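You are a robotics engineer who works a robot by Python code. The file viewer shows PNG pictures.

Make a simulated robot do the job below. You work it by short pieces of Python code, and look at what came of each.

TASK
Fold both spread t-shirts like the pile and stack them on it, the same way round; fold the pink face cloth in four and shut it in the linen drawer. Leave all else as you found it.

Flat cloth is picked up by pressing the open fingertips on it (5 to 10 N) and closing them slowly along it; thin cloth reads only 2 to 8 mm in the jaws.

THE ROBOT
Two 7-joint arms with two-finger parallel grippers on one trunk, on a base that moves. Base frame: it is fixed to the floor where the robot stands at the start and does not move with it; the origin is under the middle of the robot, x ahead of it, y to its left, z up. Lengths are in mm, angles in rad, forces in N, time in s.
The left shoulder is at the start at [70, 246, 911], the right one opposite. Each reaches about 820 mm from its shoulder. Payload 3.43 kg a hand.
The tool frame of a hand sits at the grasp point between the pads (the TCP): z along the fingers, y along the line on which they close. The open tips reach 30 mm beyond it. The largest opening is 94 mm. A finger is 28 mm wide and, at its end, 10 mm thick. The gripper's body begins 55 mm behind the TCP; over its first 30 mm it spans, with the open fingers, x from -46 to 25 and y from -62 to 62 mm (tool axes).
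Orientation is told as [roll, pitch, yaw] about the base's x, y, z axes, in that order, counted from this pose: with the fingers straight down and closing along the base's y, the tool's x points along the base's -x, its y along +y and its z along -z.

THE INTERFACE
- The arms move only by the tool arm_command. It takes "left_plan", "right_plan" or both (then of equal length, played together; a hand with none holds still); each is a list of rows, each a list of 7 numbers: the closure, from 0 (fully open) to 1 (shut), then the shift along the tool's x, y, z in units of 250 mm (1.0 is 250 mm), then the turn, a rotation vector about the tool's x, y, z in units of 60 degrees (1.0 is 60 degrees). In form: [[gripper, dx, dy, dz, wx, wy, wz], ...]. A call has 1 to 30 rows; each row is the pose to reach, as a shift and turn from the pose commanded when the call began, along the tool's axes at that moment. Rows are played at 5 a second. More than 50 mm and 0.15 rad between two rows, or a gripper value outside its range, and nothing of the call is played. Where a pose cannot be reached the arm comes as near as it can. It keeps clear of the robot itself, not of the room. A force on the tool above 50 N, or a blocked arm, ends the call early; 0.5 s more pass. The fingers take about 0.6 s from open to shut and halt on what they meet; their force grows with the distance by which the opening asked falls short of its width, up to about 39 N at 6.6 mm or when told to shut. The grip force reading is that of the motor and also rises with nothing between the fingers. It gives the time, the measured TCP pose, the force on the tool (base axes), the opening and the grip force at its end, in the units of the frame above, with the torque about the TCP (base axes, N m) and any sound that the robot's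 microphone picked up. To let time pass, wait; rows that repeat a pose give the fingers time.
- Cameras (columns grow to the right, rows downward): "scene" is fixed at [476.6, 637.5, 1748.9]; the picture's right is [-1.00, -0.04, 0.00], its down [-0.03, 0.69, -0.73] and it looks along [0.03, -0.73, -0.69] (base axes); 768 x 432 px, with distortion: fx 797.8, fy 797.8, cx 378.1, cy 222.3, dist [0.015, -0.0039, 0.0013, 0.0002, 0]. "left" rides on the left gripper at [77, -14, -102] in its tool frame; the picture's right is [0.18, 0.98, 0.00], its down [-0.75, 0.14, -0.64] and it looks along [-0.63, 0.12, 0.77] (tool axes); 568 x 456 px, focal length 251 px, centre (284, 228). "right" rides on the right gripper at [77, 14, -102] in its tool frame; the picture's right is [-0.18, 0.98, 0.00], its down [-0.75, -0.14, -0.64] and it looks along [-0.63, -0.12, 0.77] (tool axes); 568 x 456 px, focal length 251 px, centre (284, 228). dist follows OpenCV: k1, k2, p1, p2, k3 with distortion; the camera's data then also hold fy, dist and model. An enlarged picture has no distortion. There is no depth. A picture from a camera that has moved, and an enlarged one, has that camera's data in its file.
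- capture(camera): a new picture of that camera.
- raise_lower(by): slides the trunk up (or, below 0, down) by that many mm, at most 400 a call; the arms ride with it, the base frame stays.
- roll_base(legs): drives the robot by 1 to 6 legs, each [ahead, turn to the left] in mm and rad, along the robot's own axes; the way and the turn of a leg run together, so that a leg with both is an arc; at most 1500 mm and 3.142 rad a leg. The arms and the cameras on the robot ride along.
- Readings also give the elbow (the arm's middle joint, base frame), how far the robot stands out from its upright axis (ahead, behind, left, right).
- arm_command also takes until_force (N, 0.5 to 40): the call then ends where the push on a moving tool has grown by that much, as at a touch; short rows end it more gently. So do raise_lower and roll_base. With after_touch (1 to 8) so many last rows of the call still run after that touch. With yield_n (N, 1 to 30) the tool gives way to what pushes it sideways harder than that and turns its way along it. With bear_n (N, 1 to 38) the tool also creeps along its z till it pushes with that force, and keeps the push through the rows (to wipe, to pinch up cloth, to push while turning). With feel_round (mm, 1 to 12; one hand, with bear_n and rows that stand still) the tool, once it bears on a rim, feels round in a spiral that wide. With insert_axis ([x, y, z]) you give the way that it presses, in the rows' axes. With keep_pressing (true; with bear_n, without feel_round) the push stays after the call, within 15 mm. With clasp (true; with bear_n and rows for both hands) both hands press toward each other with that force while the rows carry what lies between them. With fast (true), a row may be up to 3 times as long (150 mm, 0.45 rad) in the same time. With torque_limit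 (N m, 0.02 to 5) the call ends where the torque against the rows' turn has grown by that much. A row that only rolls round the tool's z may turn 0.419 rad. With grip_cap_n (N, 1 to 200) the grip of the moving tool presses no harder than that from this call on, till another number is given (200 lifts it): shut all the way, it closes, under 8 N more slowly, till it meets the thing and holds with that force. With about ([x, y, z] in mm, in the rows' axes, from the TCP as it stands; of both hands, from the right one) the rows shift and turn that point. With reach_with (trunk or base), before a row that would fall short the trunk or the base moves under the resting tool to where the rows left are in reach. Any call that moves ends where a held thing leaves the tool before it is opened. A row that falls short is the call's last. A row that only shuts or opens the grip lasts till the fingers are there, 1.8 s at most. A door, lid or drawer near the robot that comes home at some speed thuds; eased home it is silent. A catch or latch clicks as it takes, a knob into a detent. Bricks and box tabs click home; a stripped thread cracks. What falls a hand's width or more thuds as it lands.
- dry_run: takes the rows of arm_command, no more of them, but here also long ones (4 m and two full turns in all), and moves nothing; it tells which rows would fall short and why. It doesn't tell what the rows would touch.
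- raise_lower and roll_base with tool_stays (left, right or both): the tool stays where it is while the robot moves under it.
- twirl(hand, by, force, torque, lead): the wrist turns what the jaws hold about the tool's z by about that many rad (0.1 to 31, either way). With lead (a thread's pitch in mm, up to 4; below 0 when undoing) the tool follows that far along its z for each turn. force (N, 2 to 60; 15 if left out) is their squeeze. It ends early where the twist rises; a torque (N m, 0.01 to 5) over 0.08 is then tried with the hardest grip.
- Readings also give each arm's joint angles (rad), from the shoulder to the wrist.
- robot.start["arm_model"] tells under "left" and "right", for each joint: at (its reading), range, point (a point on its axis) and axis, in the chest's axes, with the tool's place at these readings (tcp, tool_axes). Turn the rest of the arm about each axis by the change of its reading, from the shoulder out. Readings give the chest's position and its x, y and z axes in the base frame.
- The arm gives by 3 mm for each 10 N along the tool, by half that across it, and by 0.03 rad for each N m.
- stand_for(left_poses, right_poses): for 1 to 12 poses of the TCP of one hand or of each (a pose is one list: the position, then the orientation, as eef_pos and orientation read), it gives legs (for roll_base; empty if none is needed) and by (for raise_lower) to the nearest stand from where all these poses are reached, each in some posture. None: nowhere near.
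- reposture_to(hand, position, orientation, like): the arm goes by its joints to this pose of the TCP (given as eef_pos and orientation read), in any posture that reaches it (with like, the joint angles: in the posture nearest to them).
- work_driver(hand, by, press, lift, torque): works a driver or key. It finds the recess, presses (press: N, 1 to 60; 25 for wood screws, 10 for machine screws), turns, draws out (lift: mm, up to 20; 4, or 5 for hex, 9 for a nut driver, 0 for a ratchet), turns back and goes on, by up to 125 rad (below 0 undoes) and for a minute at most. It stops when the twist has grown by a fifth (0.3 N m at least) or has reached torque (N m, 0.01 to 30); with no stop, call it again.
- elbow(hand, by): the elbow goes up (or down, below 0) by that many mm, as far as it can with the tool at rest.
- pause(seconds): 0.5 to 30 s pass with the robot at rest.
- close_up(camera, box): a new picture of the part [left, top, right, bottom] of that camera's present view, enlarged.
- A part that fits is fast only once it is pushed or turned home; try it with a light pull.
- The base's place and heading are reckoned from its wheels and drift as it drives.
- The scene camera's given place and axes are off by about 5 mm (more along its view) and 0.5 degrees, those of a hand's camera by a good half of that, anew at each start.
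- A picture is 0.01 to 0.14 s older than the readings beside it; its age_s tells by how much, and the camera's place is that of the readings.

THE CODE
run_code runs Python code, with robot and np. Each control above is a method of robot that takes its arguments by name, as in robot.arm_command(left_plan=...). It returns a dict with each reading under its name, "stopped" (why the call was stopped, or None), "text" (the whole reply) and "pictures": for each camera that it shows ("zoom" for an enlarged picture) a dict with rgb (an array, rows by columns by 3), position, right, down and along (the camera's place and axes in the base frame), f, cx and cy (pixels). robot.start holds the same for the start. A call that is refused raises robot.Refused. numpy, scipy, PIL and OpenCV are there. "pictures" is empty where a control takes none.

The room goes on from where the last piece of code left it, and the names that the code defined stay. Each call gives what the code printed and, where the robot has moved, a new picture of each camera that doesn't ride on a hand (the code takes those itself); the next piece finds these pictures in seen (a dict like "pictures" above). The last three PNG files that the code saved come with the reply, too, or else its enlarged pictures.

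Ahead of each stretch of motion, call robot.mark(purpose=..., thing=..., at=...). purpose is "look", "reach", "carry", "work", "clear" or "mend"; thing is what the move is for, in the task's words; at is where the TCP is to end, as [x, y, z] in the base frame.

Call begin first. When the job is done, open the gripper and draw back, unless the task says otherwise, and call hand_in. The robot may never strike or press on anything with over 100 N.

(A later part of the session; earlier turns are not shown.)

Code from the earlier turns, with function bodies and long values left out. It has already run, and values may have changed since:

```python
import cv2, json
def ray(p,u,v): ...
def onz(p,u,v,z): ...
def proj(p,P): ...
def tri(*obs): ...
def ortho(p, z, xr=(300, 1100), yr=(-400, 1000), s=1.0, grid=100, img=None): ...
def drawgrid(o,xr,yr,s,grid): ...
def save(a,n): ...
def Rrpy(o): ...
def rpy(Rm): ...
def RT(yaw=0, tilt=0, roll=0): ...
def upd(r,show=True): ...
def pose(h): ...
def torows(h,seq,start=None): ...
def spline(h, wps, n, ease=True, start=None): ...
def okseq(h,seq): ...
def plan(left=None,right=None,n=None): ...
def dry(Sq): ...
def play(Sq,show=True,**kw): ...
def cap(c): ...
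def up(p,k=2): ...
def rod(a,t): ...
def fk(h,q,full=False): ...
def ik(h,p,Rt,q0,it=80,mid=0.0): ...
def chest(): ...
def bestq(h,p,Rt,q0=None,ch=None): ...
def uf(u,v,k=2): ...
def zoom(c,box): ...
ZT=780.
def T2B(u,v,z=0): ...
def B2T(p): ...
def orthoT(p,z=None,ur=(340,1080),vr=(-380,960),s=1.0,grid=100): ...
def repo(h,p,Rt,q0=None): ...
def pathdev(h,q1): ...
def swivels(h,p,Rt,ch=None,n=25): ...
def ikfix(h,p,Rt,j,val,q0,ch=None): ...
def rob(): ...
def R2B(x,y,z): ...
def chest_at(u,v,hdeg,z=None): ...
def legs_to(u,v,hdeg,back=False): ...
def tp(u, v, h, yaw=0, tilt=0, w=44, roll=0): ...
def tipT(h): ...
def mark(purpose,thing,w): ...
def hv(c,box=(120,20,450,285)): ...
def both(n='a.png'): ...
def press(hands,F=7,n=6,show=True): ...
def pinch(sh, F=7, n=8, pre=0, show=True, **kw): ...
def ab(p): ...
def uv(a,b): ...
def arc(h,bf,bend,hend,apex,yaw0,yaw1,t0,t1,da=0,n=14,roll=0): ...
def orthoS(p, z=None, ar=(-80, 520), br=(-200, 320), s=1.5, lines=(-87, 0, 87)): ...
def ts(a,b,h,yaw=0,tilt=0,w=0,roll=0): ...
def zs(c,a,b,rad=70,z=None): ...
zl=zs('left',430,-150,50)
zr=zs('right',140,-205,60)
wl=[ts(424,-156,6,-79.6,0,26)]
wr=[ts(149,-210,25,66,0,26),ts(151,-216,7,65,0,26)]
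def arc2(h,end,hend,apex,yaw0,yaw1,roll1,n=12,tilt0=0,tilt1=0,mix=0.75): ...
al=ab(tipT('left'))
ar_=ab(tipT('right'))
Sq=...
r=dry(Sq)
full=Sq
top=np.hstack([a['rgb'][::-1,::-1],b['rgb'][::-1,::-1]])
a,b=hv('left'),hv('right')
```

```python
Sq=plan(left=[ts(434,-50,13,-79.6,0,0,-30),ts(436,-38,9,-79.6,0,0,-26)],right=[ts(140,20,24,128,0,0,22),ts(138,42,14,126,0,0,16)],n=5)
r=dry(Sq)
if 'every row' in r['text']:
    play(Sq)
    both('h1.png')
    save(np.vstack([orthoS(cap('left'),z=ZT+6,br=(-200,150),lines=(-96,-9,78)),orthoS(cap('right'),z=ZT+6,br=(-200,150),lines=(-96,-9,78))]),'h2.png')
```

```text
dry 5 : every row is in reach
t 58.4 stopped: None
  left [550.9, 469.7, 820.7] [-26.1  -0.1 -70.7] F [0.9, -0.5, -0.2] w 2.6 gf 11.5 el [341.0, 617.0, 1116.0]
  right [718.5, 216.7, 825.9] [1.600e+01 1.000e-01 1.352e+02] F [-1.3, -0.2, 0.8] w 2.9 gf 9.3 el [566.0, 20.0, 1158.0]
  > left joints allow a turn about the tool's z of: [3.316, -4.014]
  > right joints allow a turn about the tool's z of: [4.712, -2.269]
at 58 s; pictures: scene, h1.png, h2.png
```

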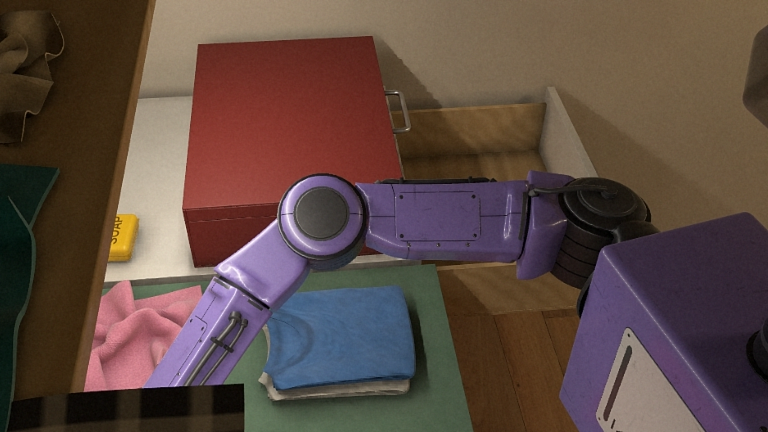

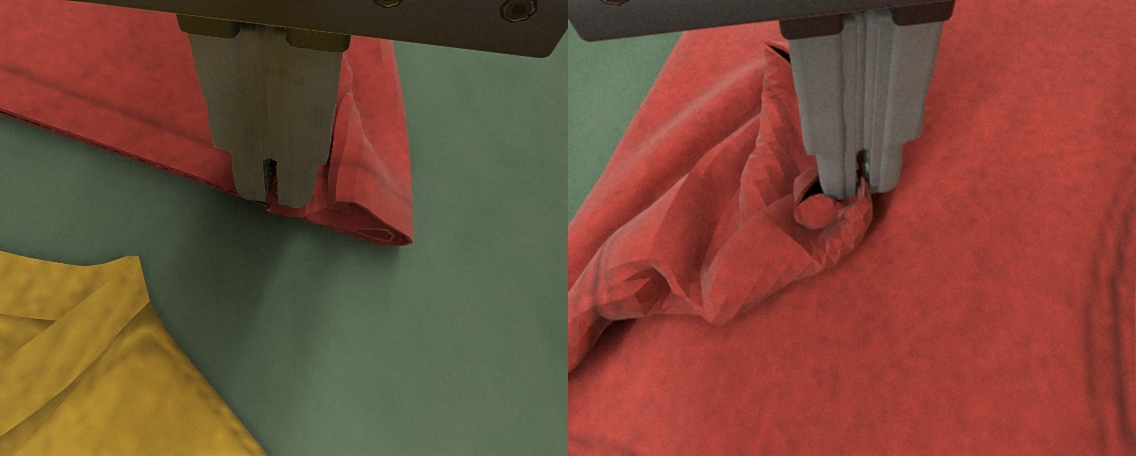

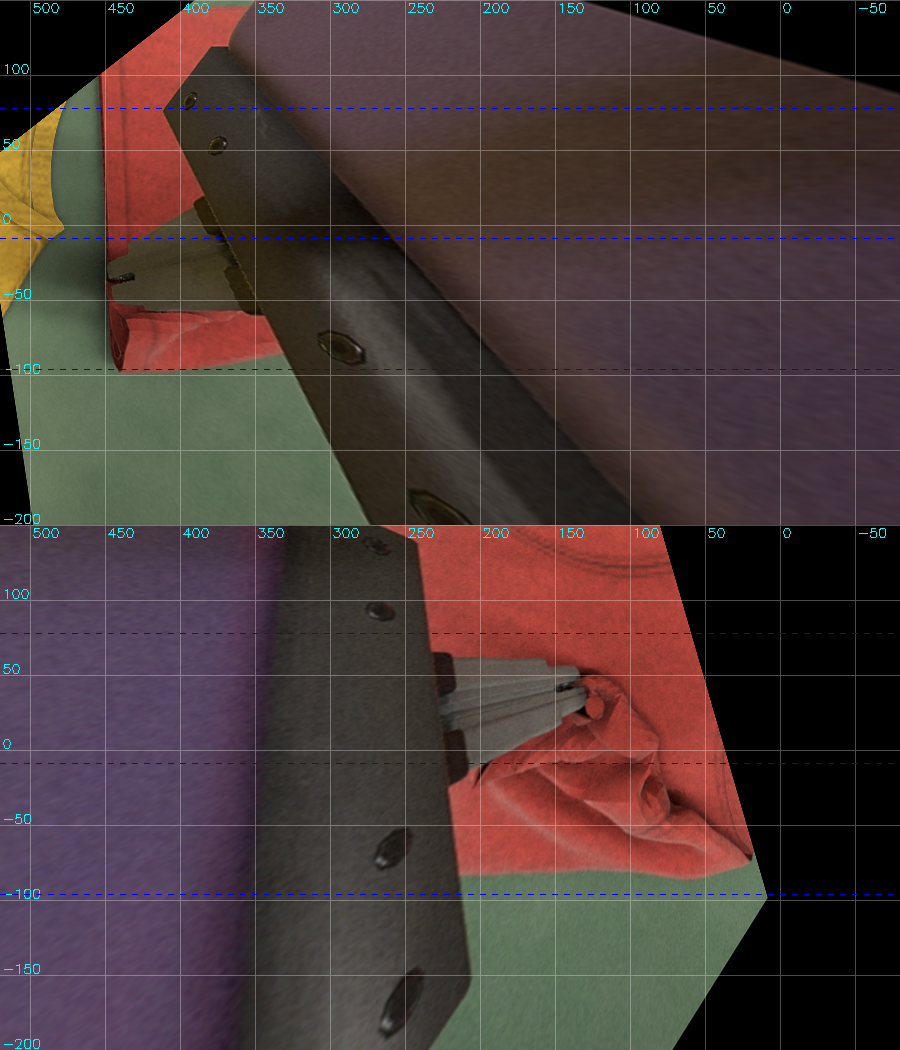

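```python
mark('clear','red t-shirt',ts(430,0,140))
Sq=plan(left=[ts(436,-40,9,-79.6,0,22,-26),ts(436,-15,14,-79.6,0,30,-24),ts(425,10,60,-79.6,0,30,-10),ts(430,20,160,-79.6,0,30,0)],
        right=[ts(138,42,14,126,0,22,16),ts(136,58,24,126,0,30,10),ts(125,45,70,118,0,30,4),ts(80,0,160,105,0,30,0)],n=10)
r=dry(Sq)
if 'every row' in r['text']:
    play(Sq)
    save(np.hstack([up(cap('left'),1),up(cap('right'),1)]),'h1.png')
    save(np.vstack([orthoS(cap('left'),z=ZT+4,br=(-150,280),lines=(-96,-9,78)),orthoS(cap('right'),z=ZT+4,br=(-150,280),lines=(-96,-9,78))]),'h2.png')
```

```text
dry 10 : every row is in reach
t 61.1 stopped: None
  left [594.7, 479.7, 969.7] [  0.3   0.  -70.5] F [0.4, -0.3, -0.8] w 29.6 gf 0.1 el [310.0, 653.0, 1212.0]
  right [692.8, 142.7, 969.0] [-1.000e-01  0.000e+00  1.141e+02] F [-0.4, 0.1, -0.3] w 29.9 gf 0.1 el [512.0, -129.0, 1242.0]
  > left joints allow a turn about the tool's z of: [3.491, -4.014]
  > right joints allow a turn about the tool's z of: [4.712, -2.793]
at 61 s; pictures: scene, h1.png, h2.png
```

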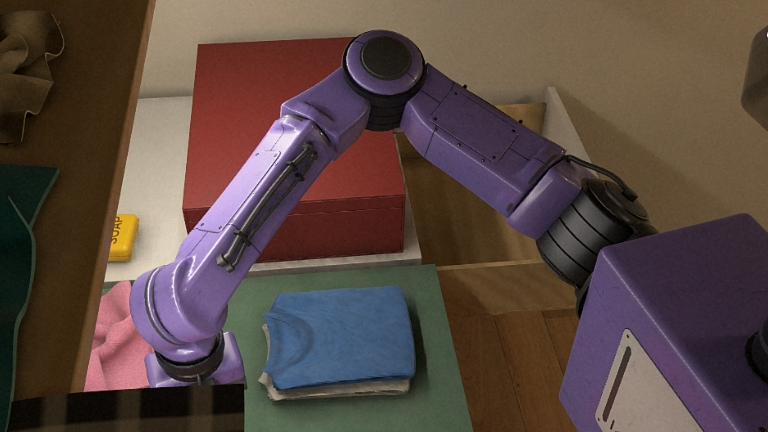

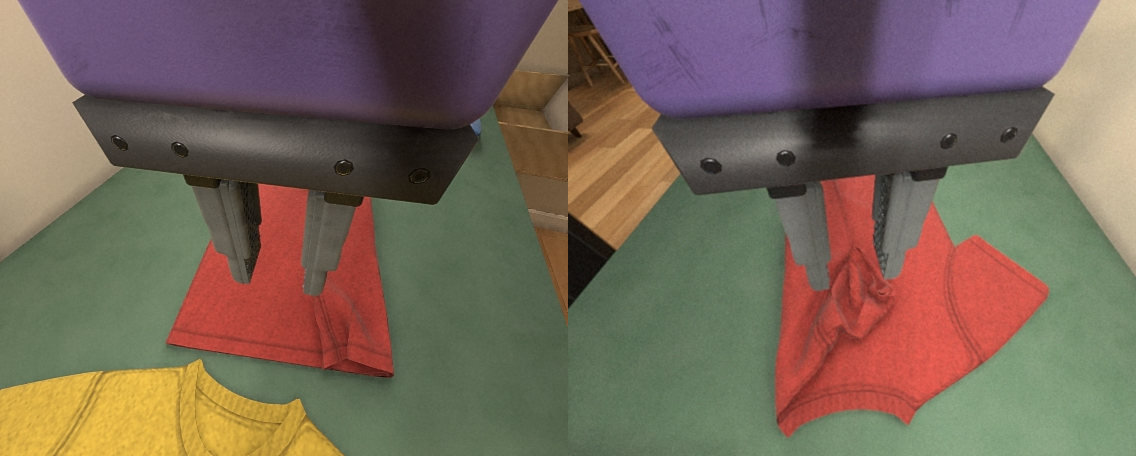

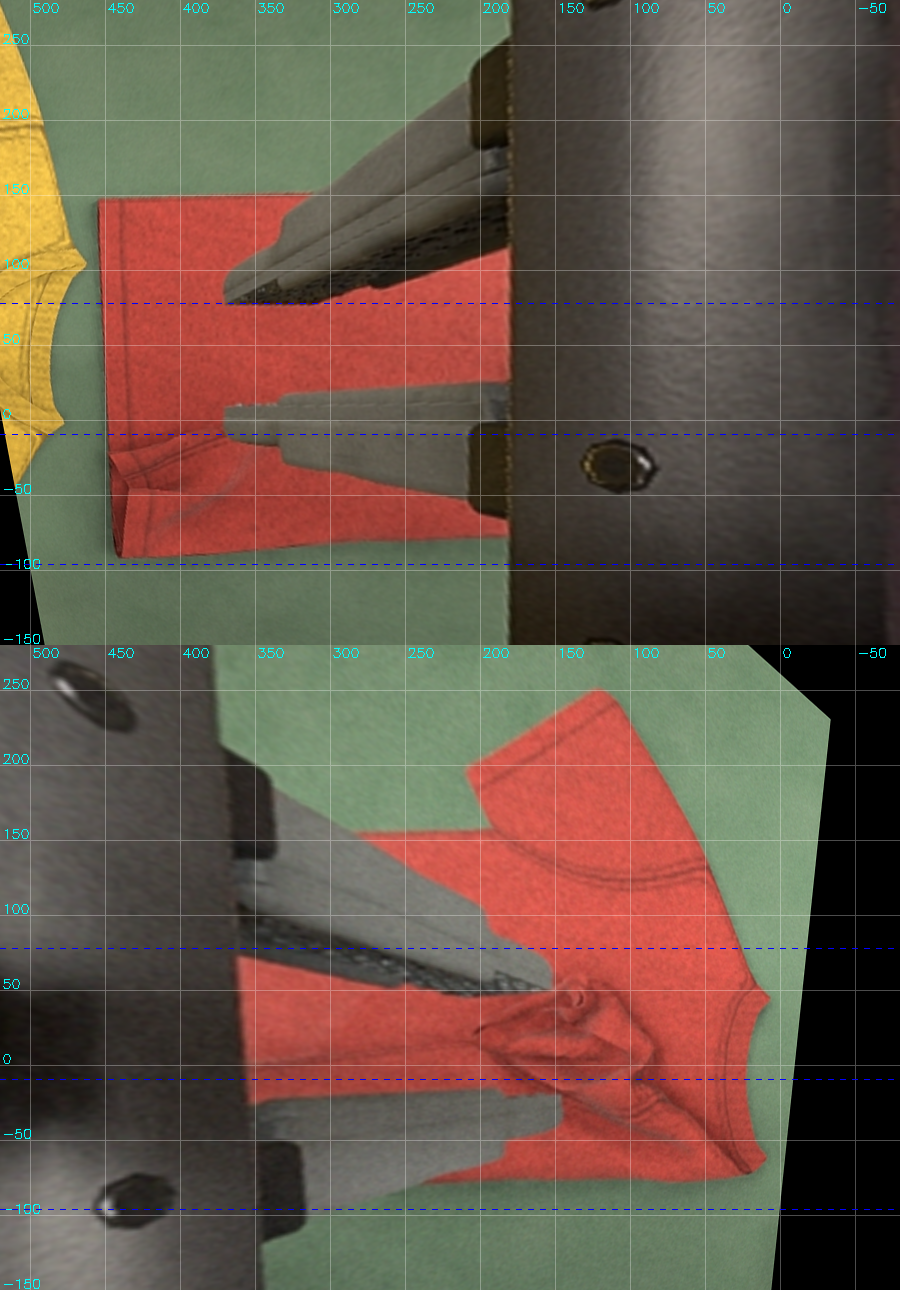

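```python
zr=zs('right',120,-10,90); save(cv2.resize(zr['rgb'][::-1,::-1],None,fx=2,fy=2,interpolation=cv2.INTER_CUBIC),'h1.png')
save(orthoS(zr,z=ZT+8,ar=(0,240),br=(-100,90),s=4.5,lines=()),'h2.png')
zl=zs('left',410,-50,60); save(zl['rgb'][::-1,::-1],'h3.png')
```

```text
at 61 s; pictures: h1.png, h2.png, h3.png
```

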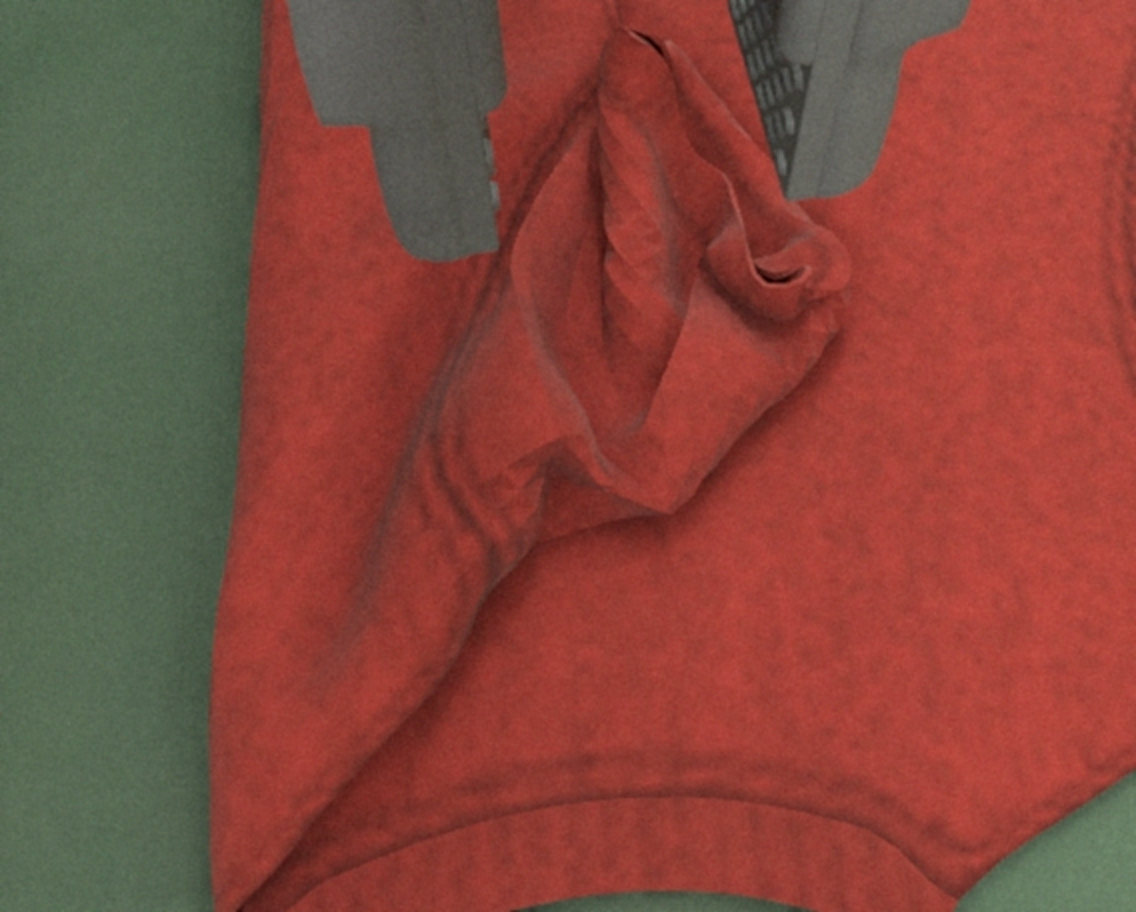

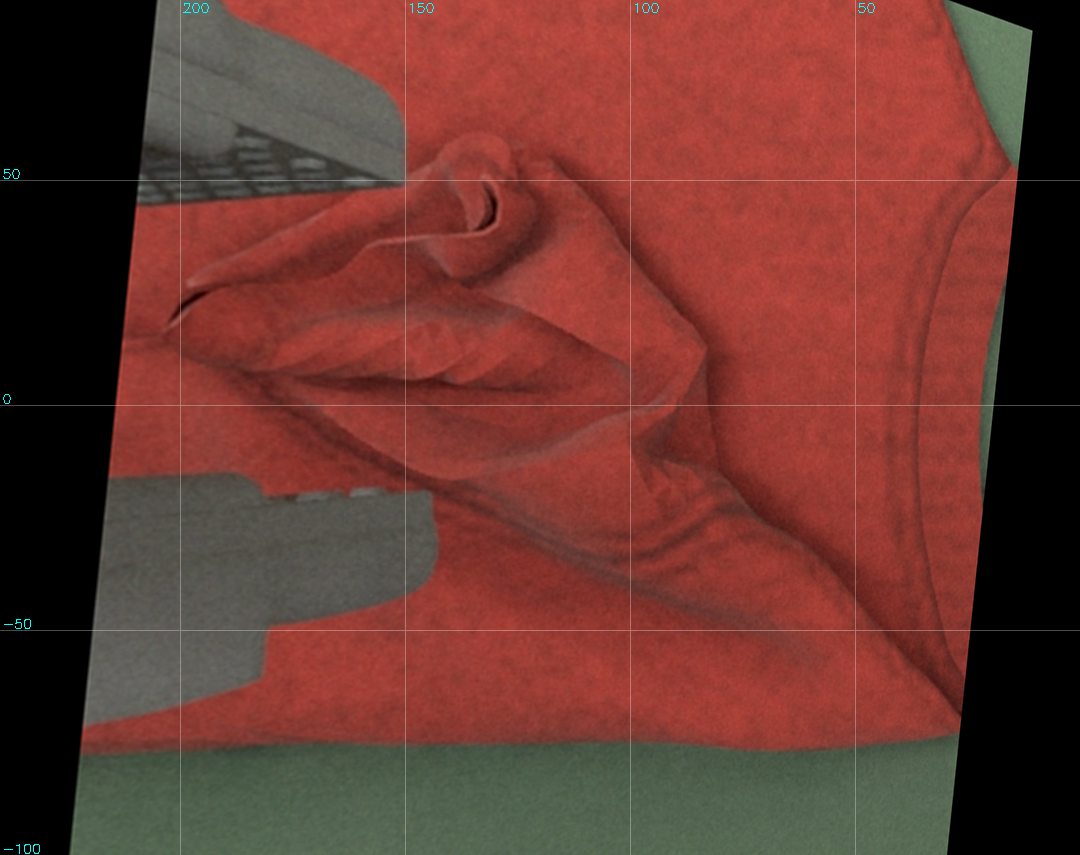

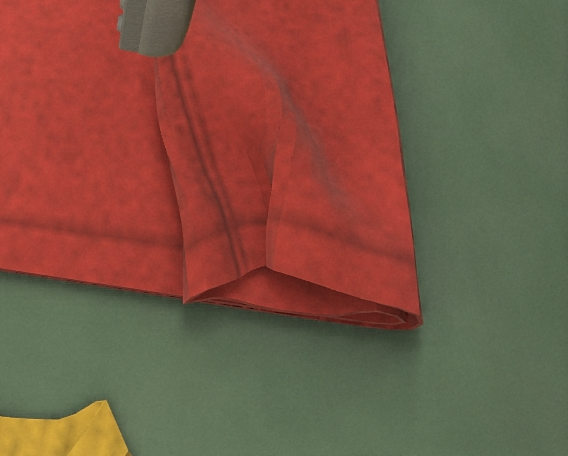

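```python
w=[ts(150,32,70,122,0,28),ts(160,38,34,125,0,28)]
Sq=plan(right=w); r=dry(Sq)
if 'every row' in r['text']:
    mark('mend','red t-shirt',w[-1]); play(Sq,show=False)
    z2=zs('right',150,30,60,z=ZT+15)
    save(cv2.resize(z2['rgb'][::-1,::-1],None,fx=2,fy=2,interpolation=cv2.INTER_CUBIC),'h1.png')
    save(orthoS(z2,z=ZT+18,ar=(80,220),br=(-30,90),s=6,lines=()),'h2.png')
    save(orthoS(zr,z=ZT+18,ar=(80,220),br=(-30,90),s=6,lines=()),'h3.png')
    print(ab(B2T(z2['position'])),z2['position'][2]-ZT,ab(B2T(zr['position'])),zr['position'][2]-ZT)
```

```text
dry 4 : every row is in reach
[83.34581416 56.32680784] 165.39999999999998 [ 1.93298776 -6.955798  ] 289.5999999999999
at 62 s; pictures: scene, h1.png, h2.png, h3.png
```

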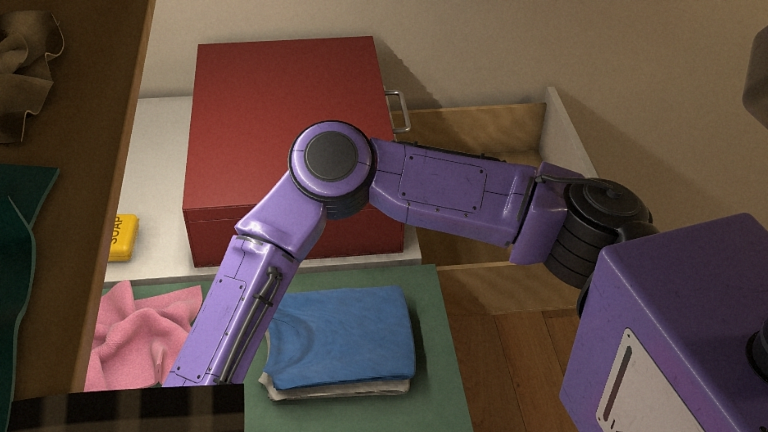

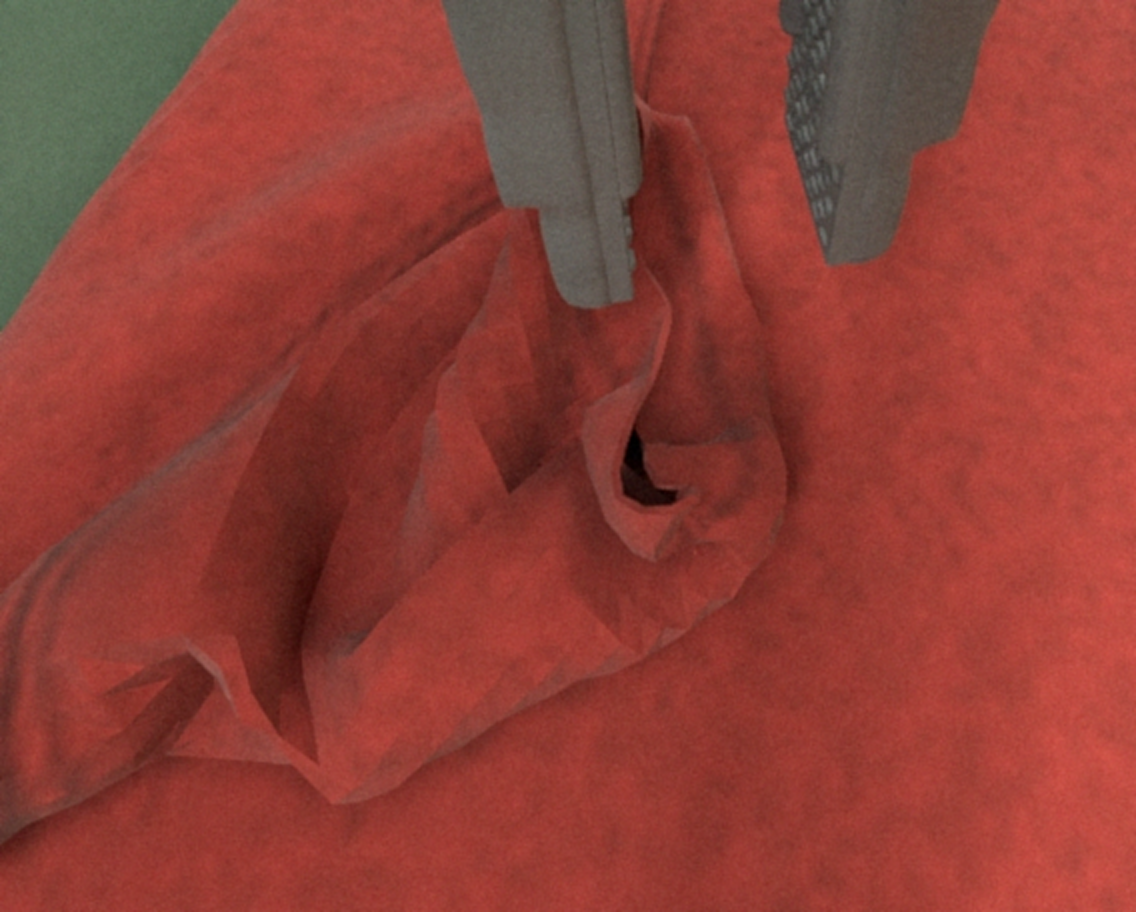

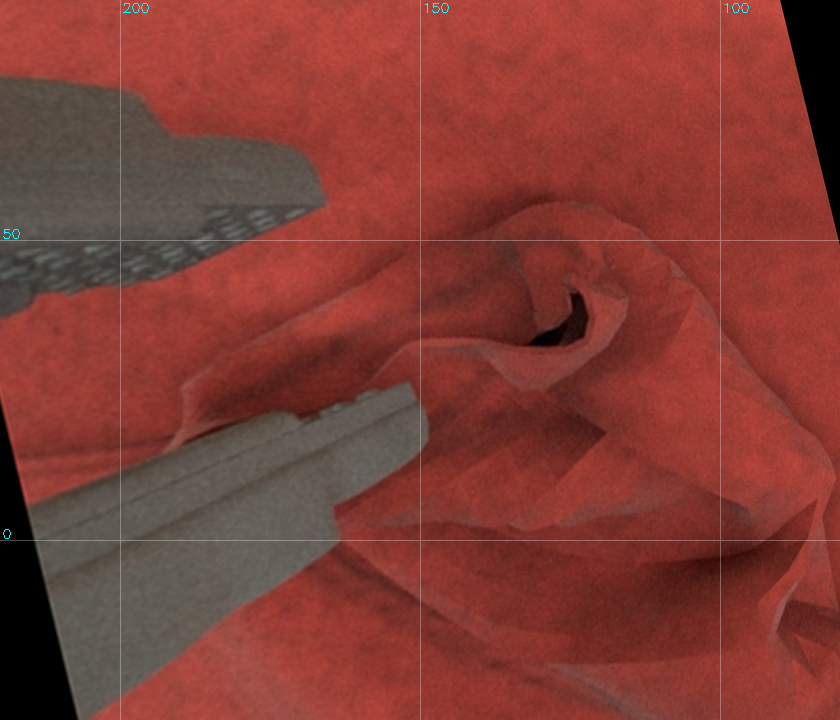

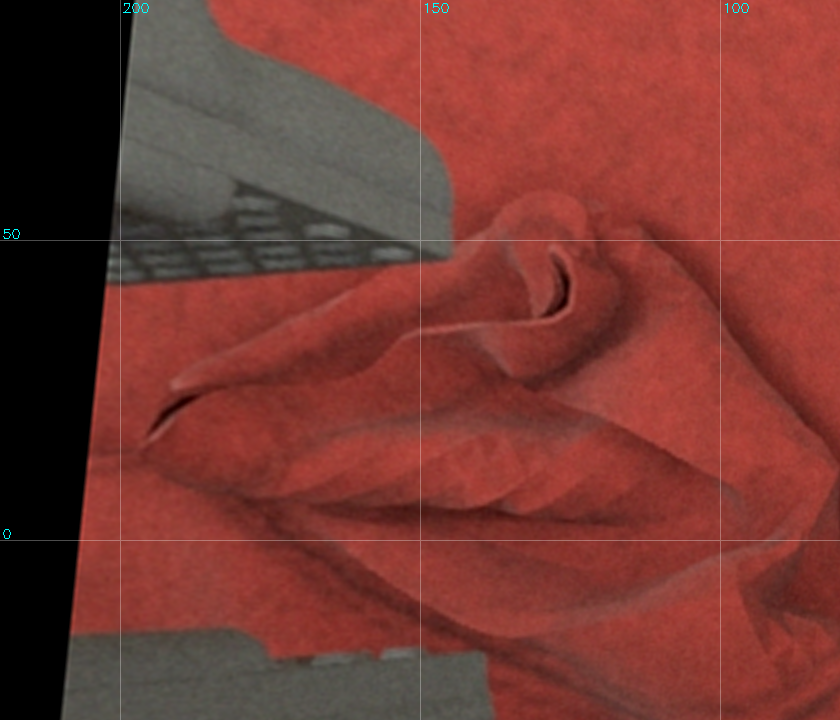

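```python
mark('mend','red t-shirt',ts(150,38,6))
Sq=plan(right=[ts(151,38,20,124,0,32),ts(151,38,6,124,0,32)],n=3)
Sq['right']+=[ts(151,38,6,124,0,w) for w in (24,16,8,0,0)]
play(Sq)
z=hv('right'); save(z['rgb'][::-1,::-1],'h1.png')
Sq=plan(right=[ts(148,25,70,118),ts(146,-35,122,105),ts(146,-100,125,95)],n=7); r=dry(Sq)
if 'every row' in r['text']:
    play(Sq)
    save(up(cap('right')),'h2.png'); save(up(cap('left')),'h3.png')
```

```text
t 64.5 stopped: None
  left [594.2, 479.0, 969.8] [  0.4   0.  -70.5] F [0.1, -0.4, -0.2] w 29.6 gf 0.0 el [311.0, 652.0, 1211.0]
  right [704.9, 221.7, 817.0] [1.000e-01 0.000e+00 1.332e+02] F [-1.0, -1.3, 4.2] w 3.1 gf 36.4 el [562.0, -32.0, 1172.0]
  > right joints allow a turn about the tool's z of: [5.061, -2.269]
dry 7 : every row is in reach
t 66.6 stopped: None
  left [594.9, 479.4, 969.3] [  0.3   0.  -70.5] F [0.7, -0.5, 0.0] w 29.6 gf 0.1 el [311.0, 652.0, 1211.0]
  right [576.8, 172.3, 933.4] [ 0.000e+00 -1.000e-01  1.037e+02] F [0.2, 0.6, -0.3] w 3.1 gf 36.0 el [507.0, -129.0, 1255.0]
  > right joints allow a turn about the tool's z of: [4.538, -3.142]
at 67 s; pictures: scene, h1.png, h2.png, h3.png
```

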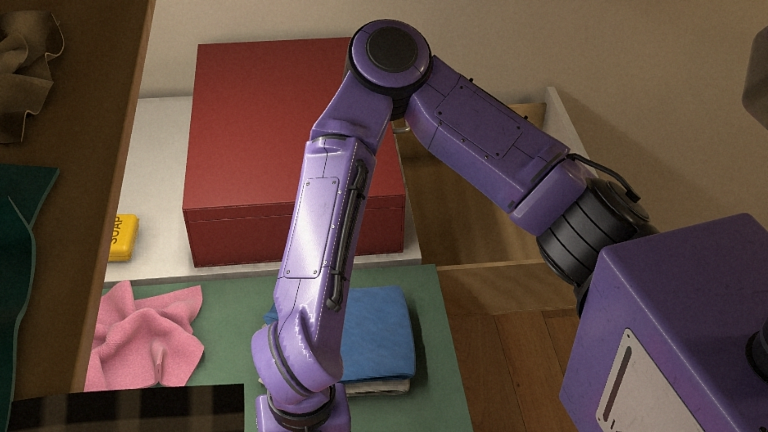

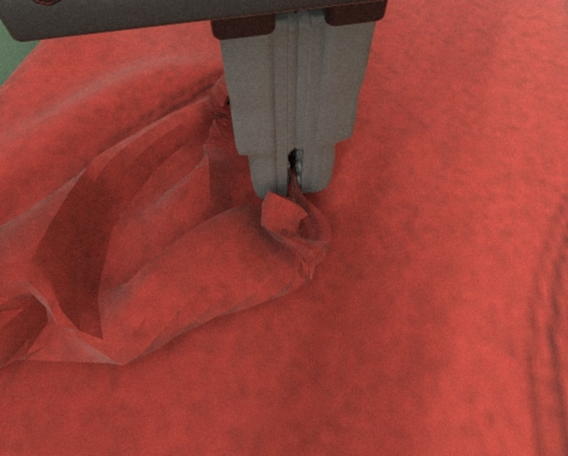

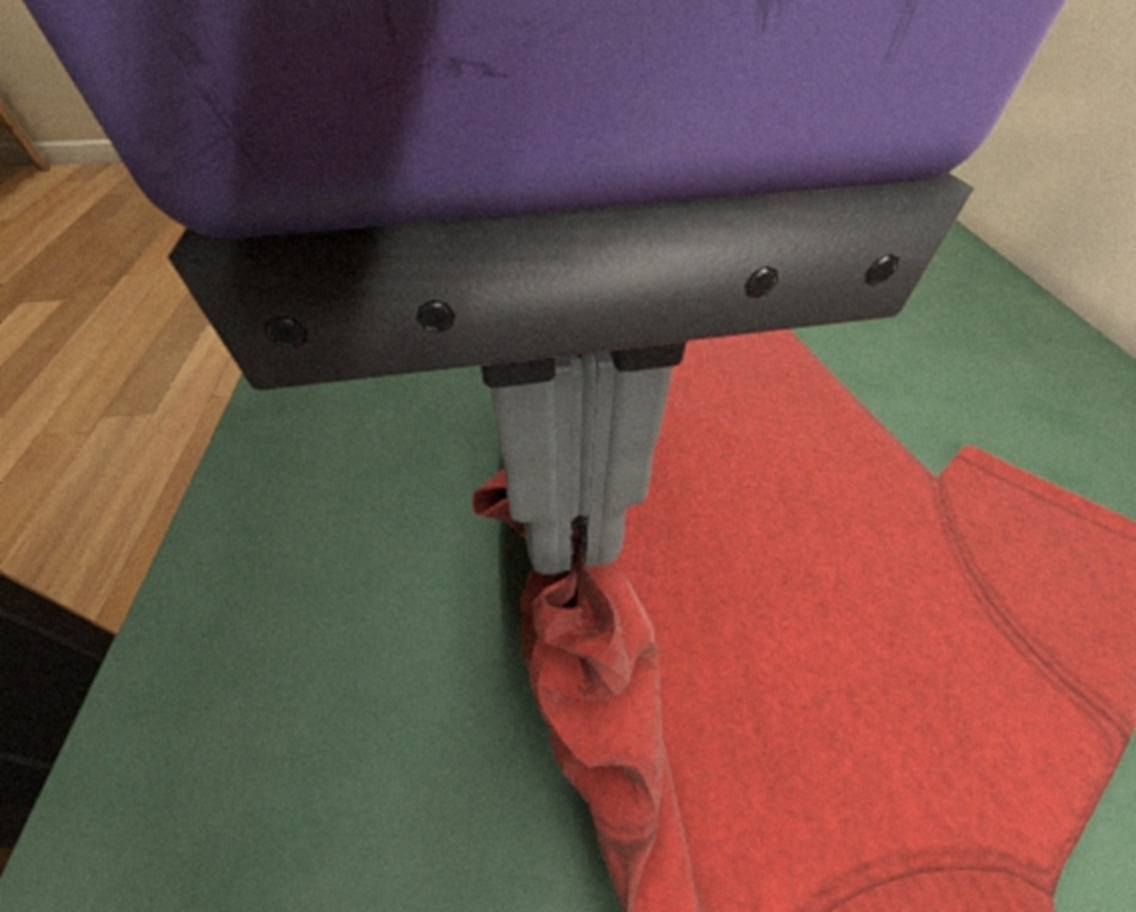

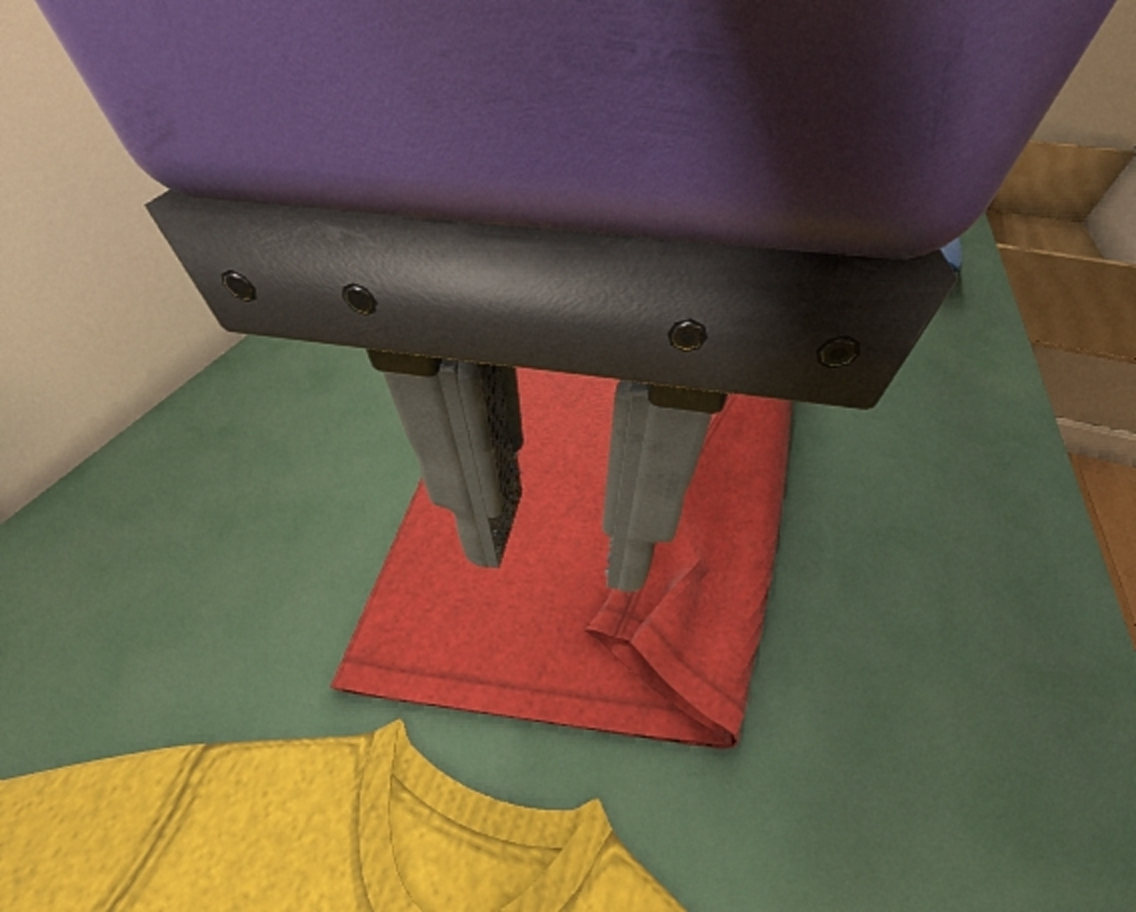

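```python
zl=zs('left',410,-40,70); save(cv2.resize(zl['rgb'][::-1,::-1],None,fx=2,fy=2,interpolation=cv2.INTER_CUBIC),'h1.png')
save(orthoS(zl,z=ZT+10,ar=(320,480),br=(-110,40),s=5,lines=()),'h2.png')
print(ab(B2T(zl['position'])),zl['position'][2]-ZT)
```

```text
[507.48503933   4.90458777] 291.20000000000005
at 67 s; pictures: h1.png, h2.png
```

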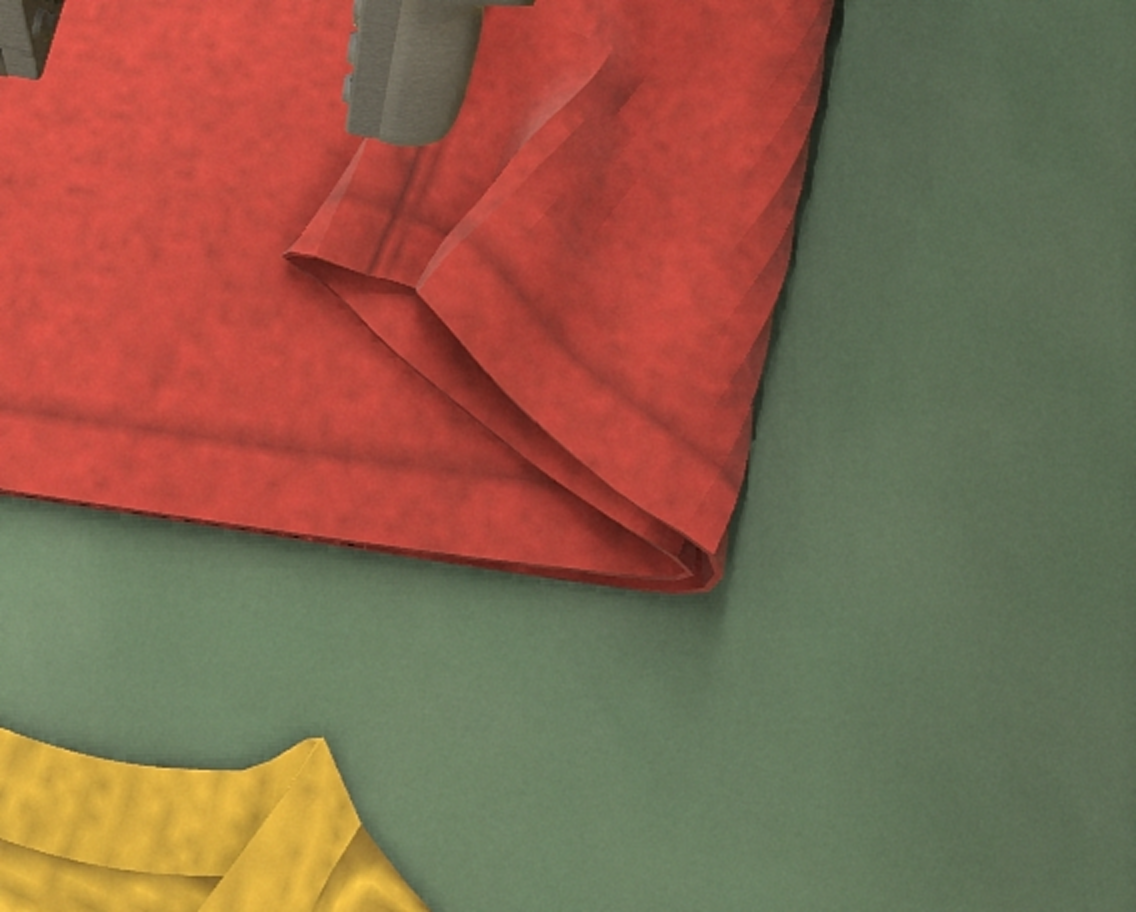

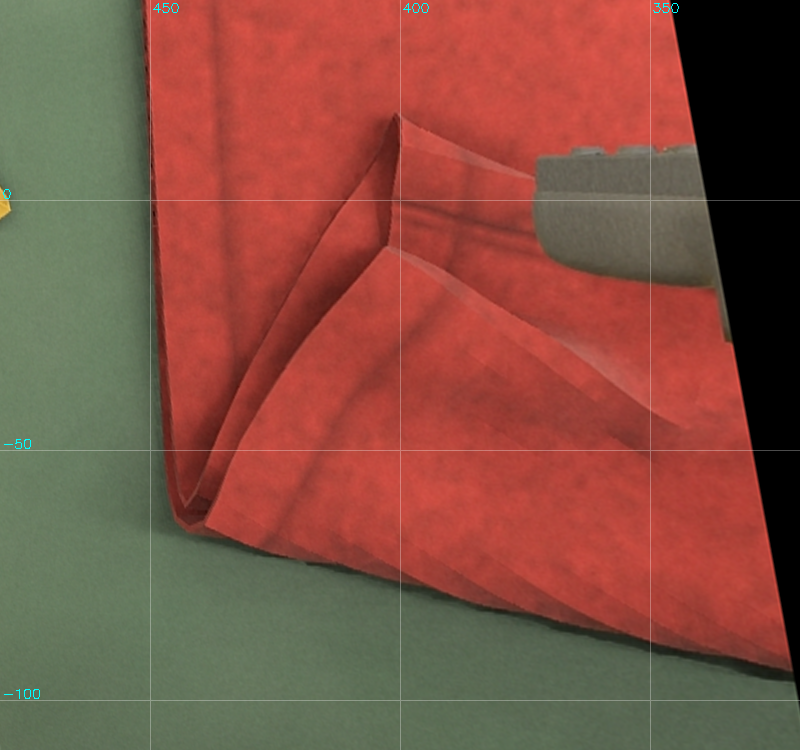

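```python
mark('mend','red t-shirt',ts(391,-8,6))
Sq=plan(left=[ts(394,-6,50,-98,0,30),ts(391,-8,6,-100,0,30)],n=6)
Sq['left']+=[ts(391,-8,6,-100,0,w) for w in (22,14,6,0,0)]
r=dry(Sq); assert 'every row' in r['text']
play(Sq)
z=hv('left'); save(z['rgb'][::-1,::-1],'h1.png')
Sq=plan(left=[ts(402,-30,45,-95),ts(416,-90,62,-86),ts(426,-150,35,-80),ts(430,-168,8,-80)],right=[ts(146,-120,120,90),ts(147,-160,98,82),ts(150,-205,52,72),ts(152,-226,10,68)],n=10); r=dry(Sq)
if 'every row' in r['text']:
    play(Sq)
    both('h2.png')
    save(np.vstack([orthoS(cap('left'),z=ZT+4,br=(-280,50),lines=(-96,-9,78)),orthoS(cap('right'),z=ZT+4,br=(-280,50),lines=(-96,-9,78))]),'h3.png')
```

```text
dry 11 : every row is in reach
t 69.8 stopped: None
  left [581.4, 432.2, 816.7] [ -0.1  -0.3 -90.9] F [0.3, -0.2, 1.4] w 2.2 gf 39.3 el [336.0, 627.9, 1126.0]
  right [576.6, 172.1, 933.5] [ 0.000e+00 -1.000e-01  1.038e+02] F [-0.1, 0.5, 0.0] w 3.1 gf 36.6 el [507.0, -131.0, 1251.0]
  > left joints allow a turn about the tool's z of: [2.618, -4.189]
dry 10 : every row is in reach
t 72.5 stopped: None
  left [417.2, 416.0, 818.2] [  0.2   0.2 -71.1] F [0.6, -0.9, 0.7] w 2.2 gf 39.5 el [287.0, 686.0, 1159.0]
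  right [454.9, 135.4, 820.0] [-0.4  0.  77. ] F [0.9, -0.2, 1.4] w 3.1 gf 36.4 el [526.0, -121.0, 1214.0]
  > left joints allow a turn about the tool's z of: [3.316, -3.491]
  > right joints allow a turn about the tool's z of: [2.094, -3.84]
at 72 s; pictures: scene, h1.png, h2.png, h3.png
```

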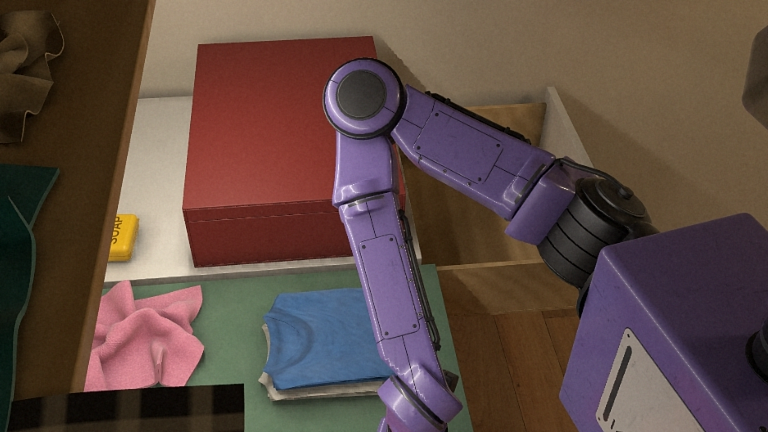

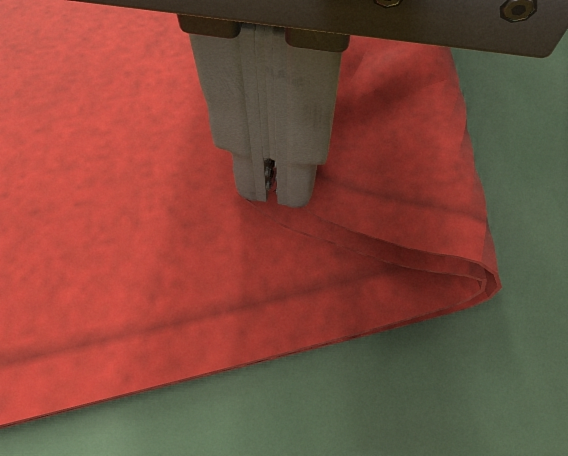

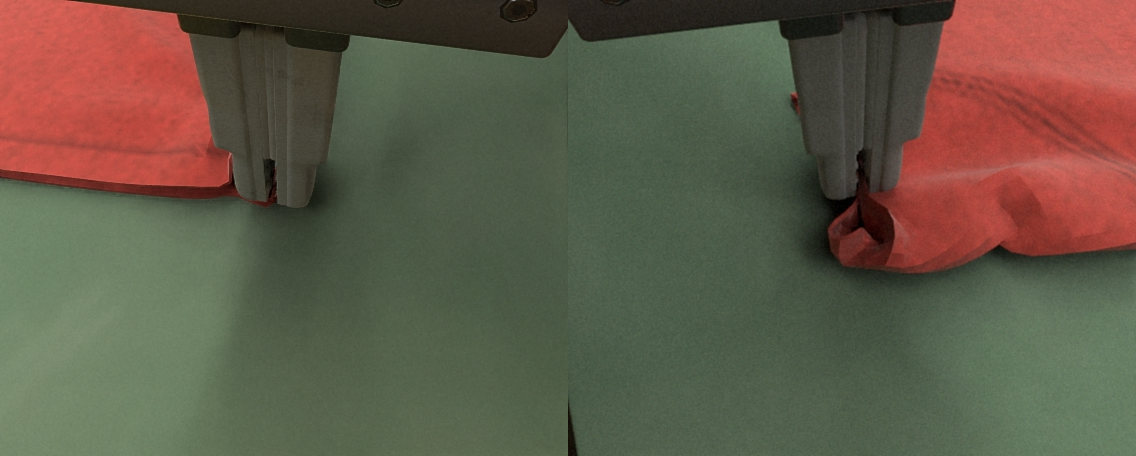

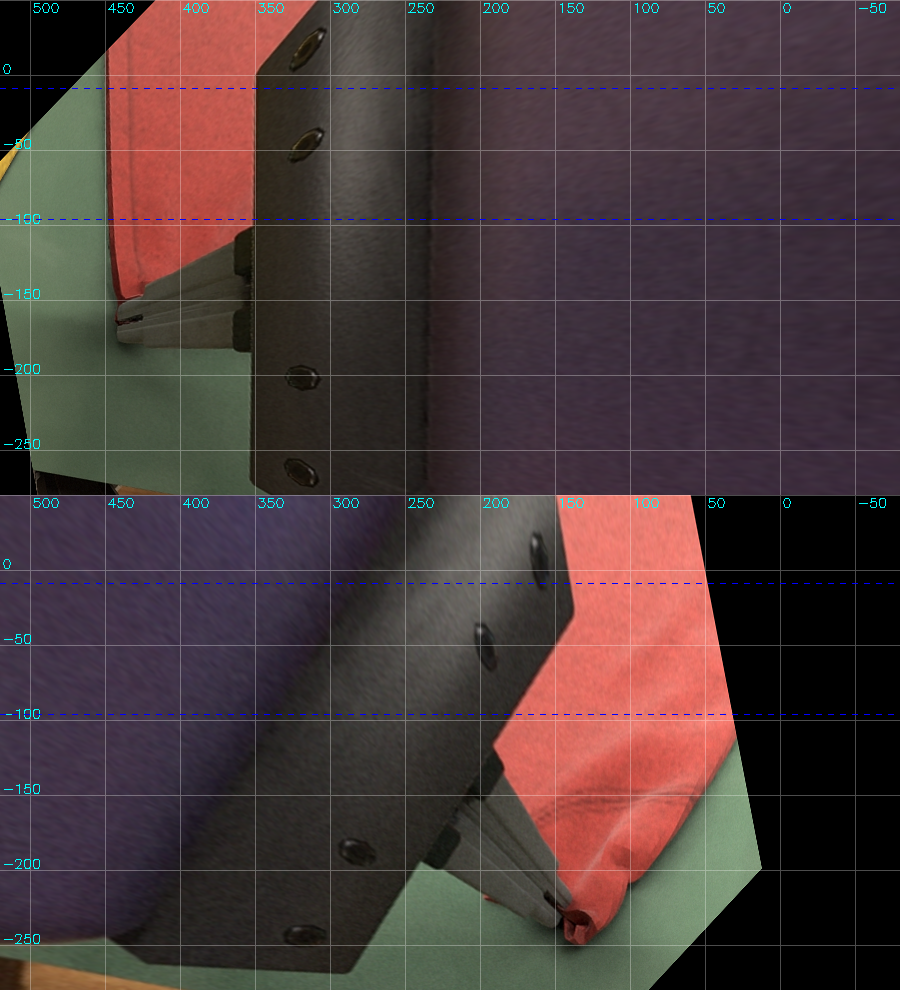

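```python
mark('mend','red t-shirt',ts(130,-205,55))
Sq={'right':[ts(152,-226,9,68,0,18),ts(152,-226,9,68,0,36)]}
Sq['right']+=[ts(150,-221,22,70,0,40),ts(144,-212,40,73,0,40),ts(136,-203,52,76,0,40)]
r=dry(Sq)
if 'every row' in r['text']:
    play(Sq)
    z2=zs('right',140,-205,70,z=ZT+5)
    save(cv2.resize(z2['rgb'][::-1,::-1],None,fx=2,fy=2,interpolation=cv2.INTER_CUBIC),'h1.png')
    save(orthoS(cap('right'),z=ZT+3,ar=(-40,260),br=(-290,80),s=2.5,lines=()),'h2.png')
```

```text
dry 5 : every row is in reach
t 74.4 stopped: None
  left [417.5, 417.0, 818.1] [  0.2   0.2 -71.1] F [0.4, -1.2, 0.3] w 2.0 gf 39.1 el [287.0, 686.0, 1159.0]
  right [482.8, 127.5, 861.6] [ 0.3 -0.1 85.1] F [-0.6, -0.2, 0.1] w 40.0 gf 0.0 el [498.0, -157.0, 1230.0]
  > right joints allow a turn about the tool's z of: [2.443, -3.491]
at 74 s; pictures: scene, h1.png, h2.png
```

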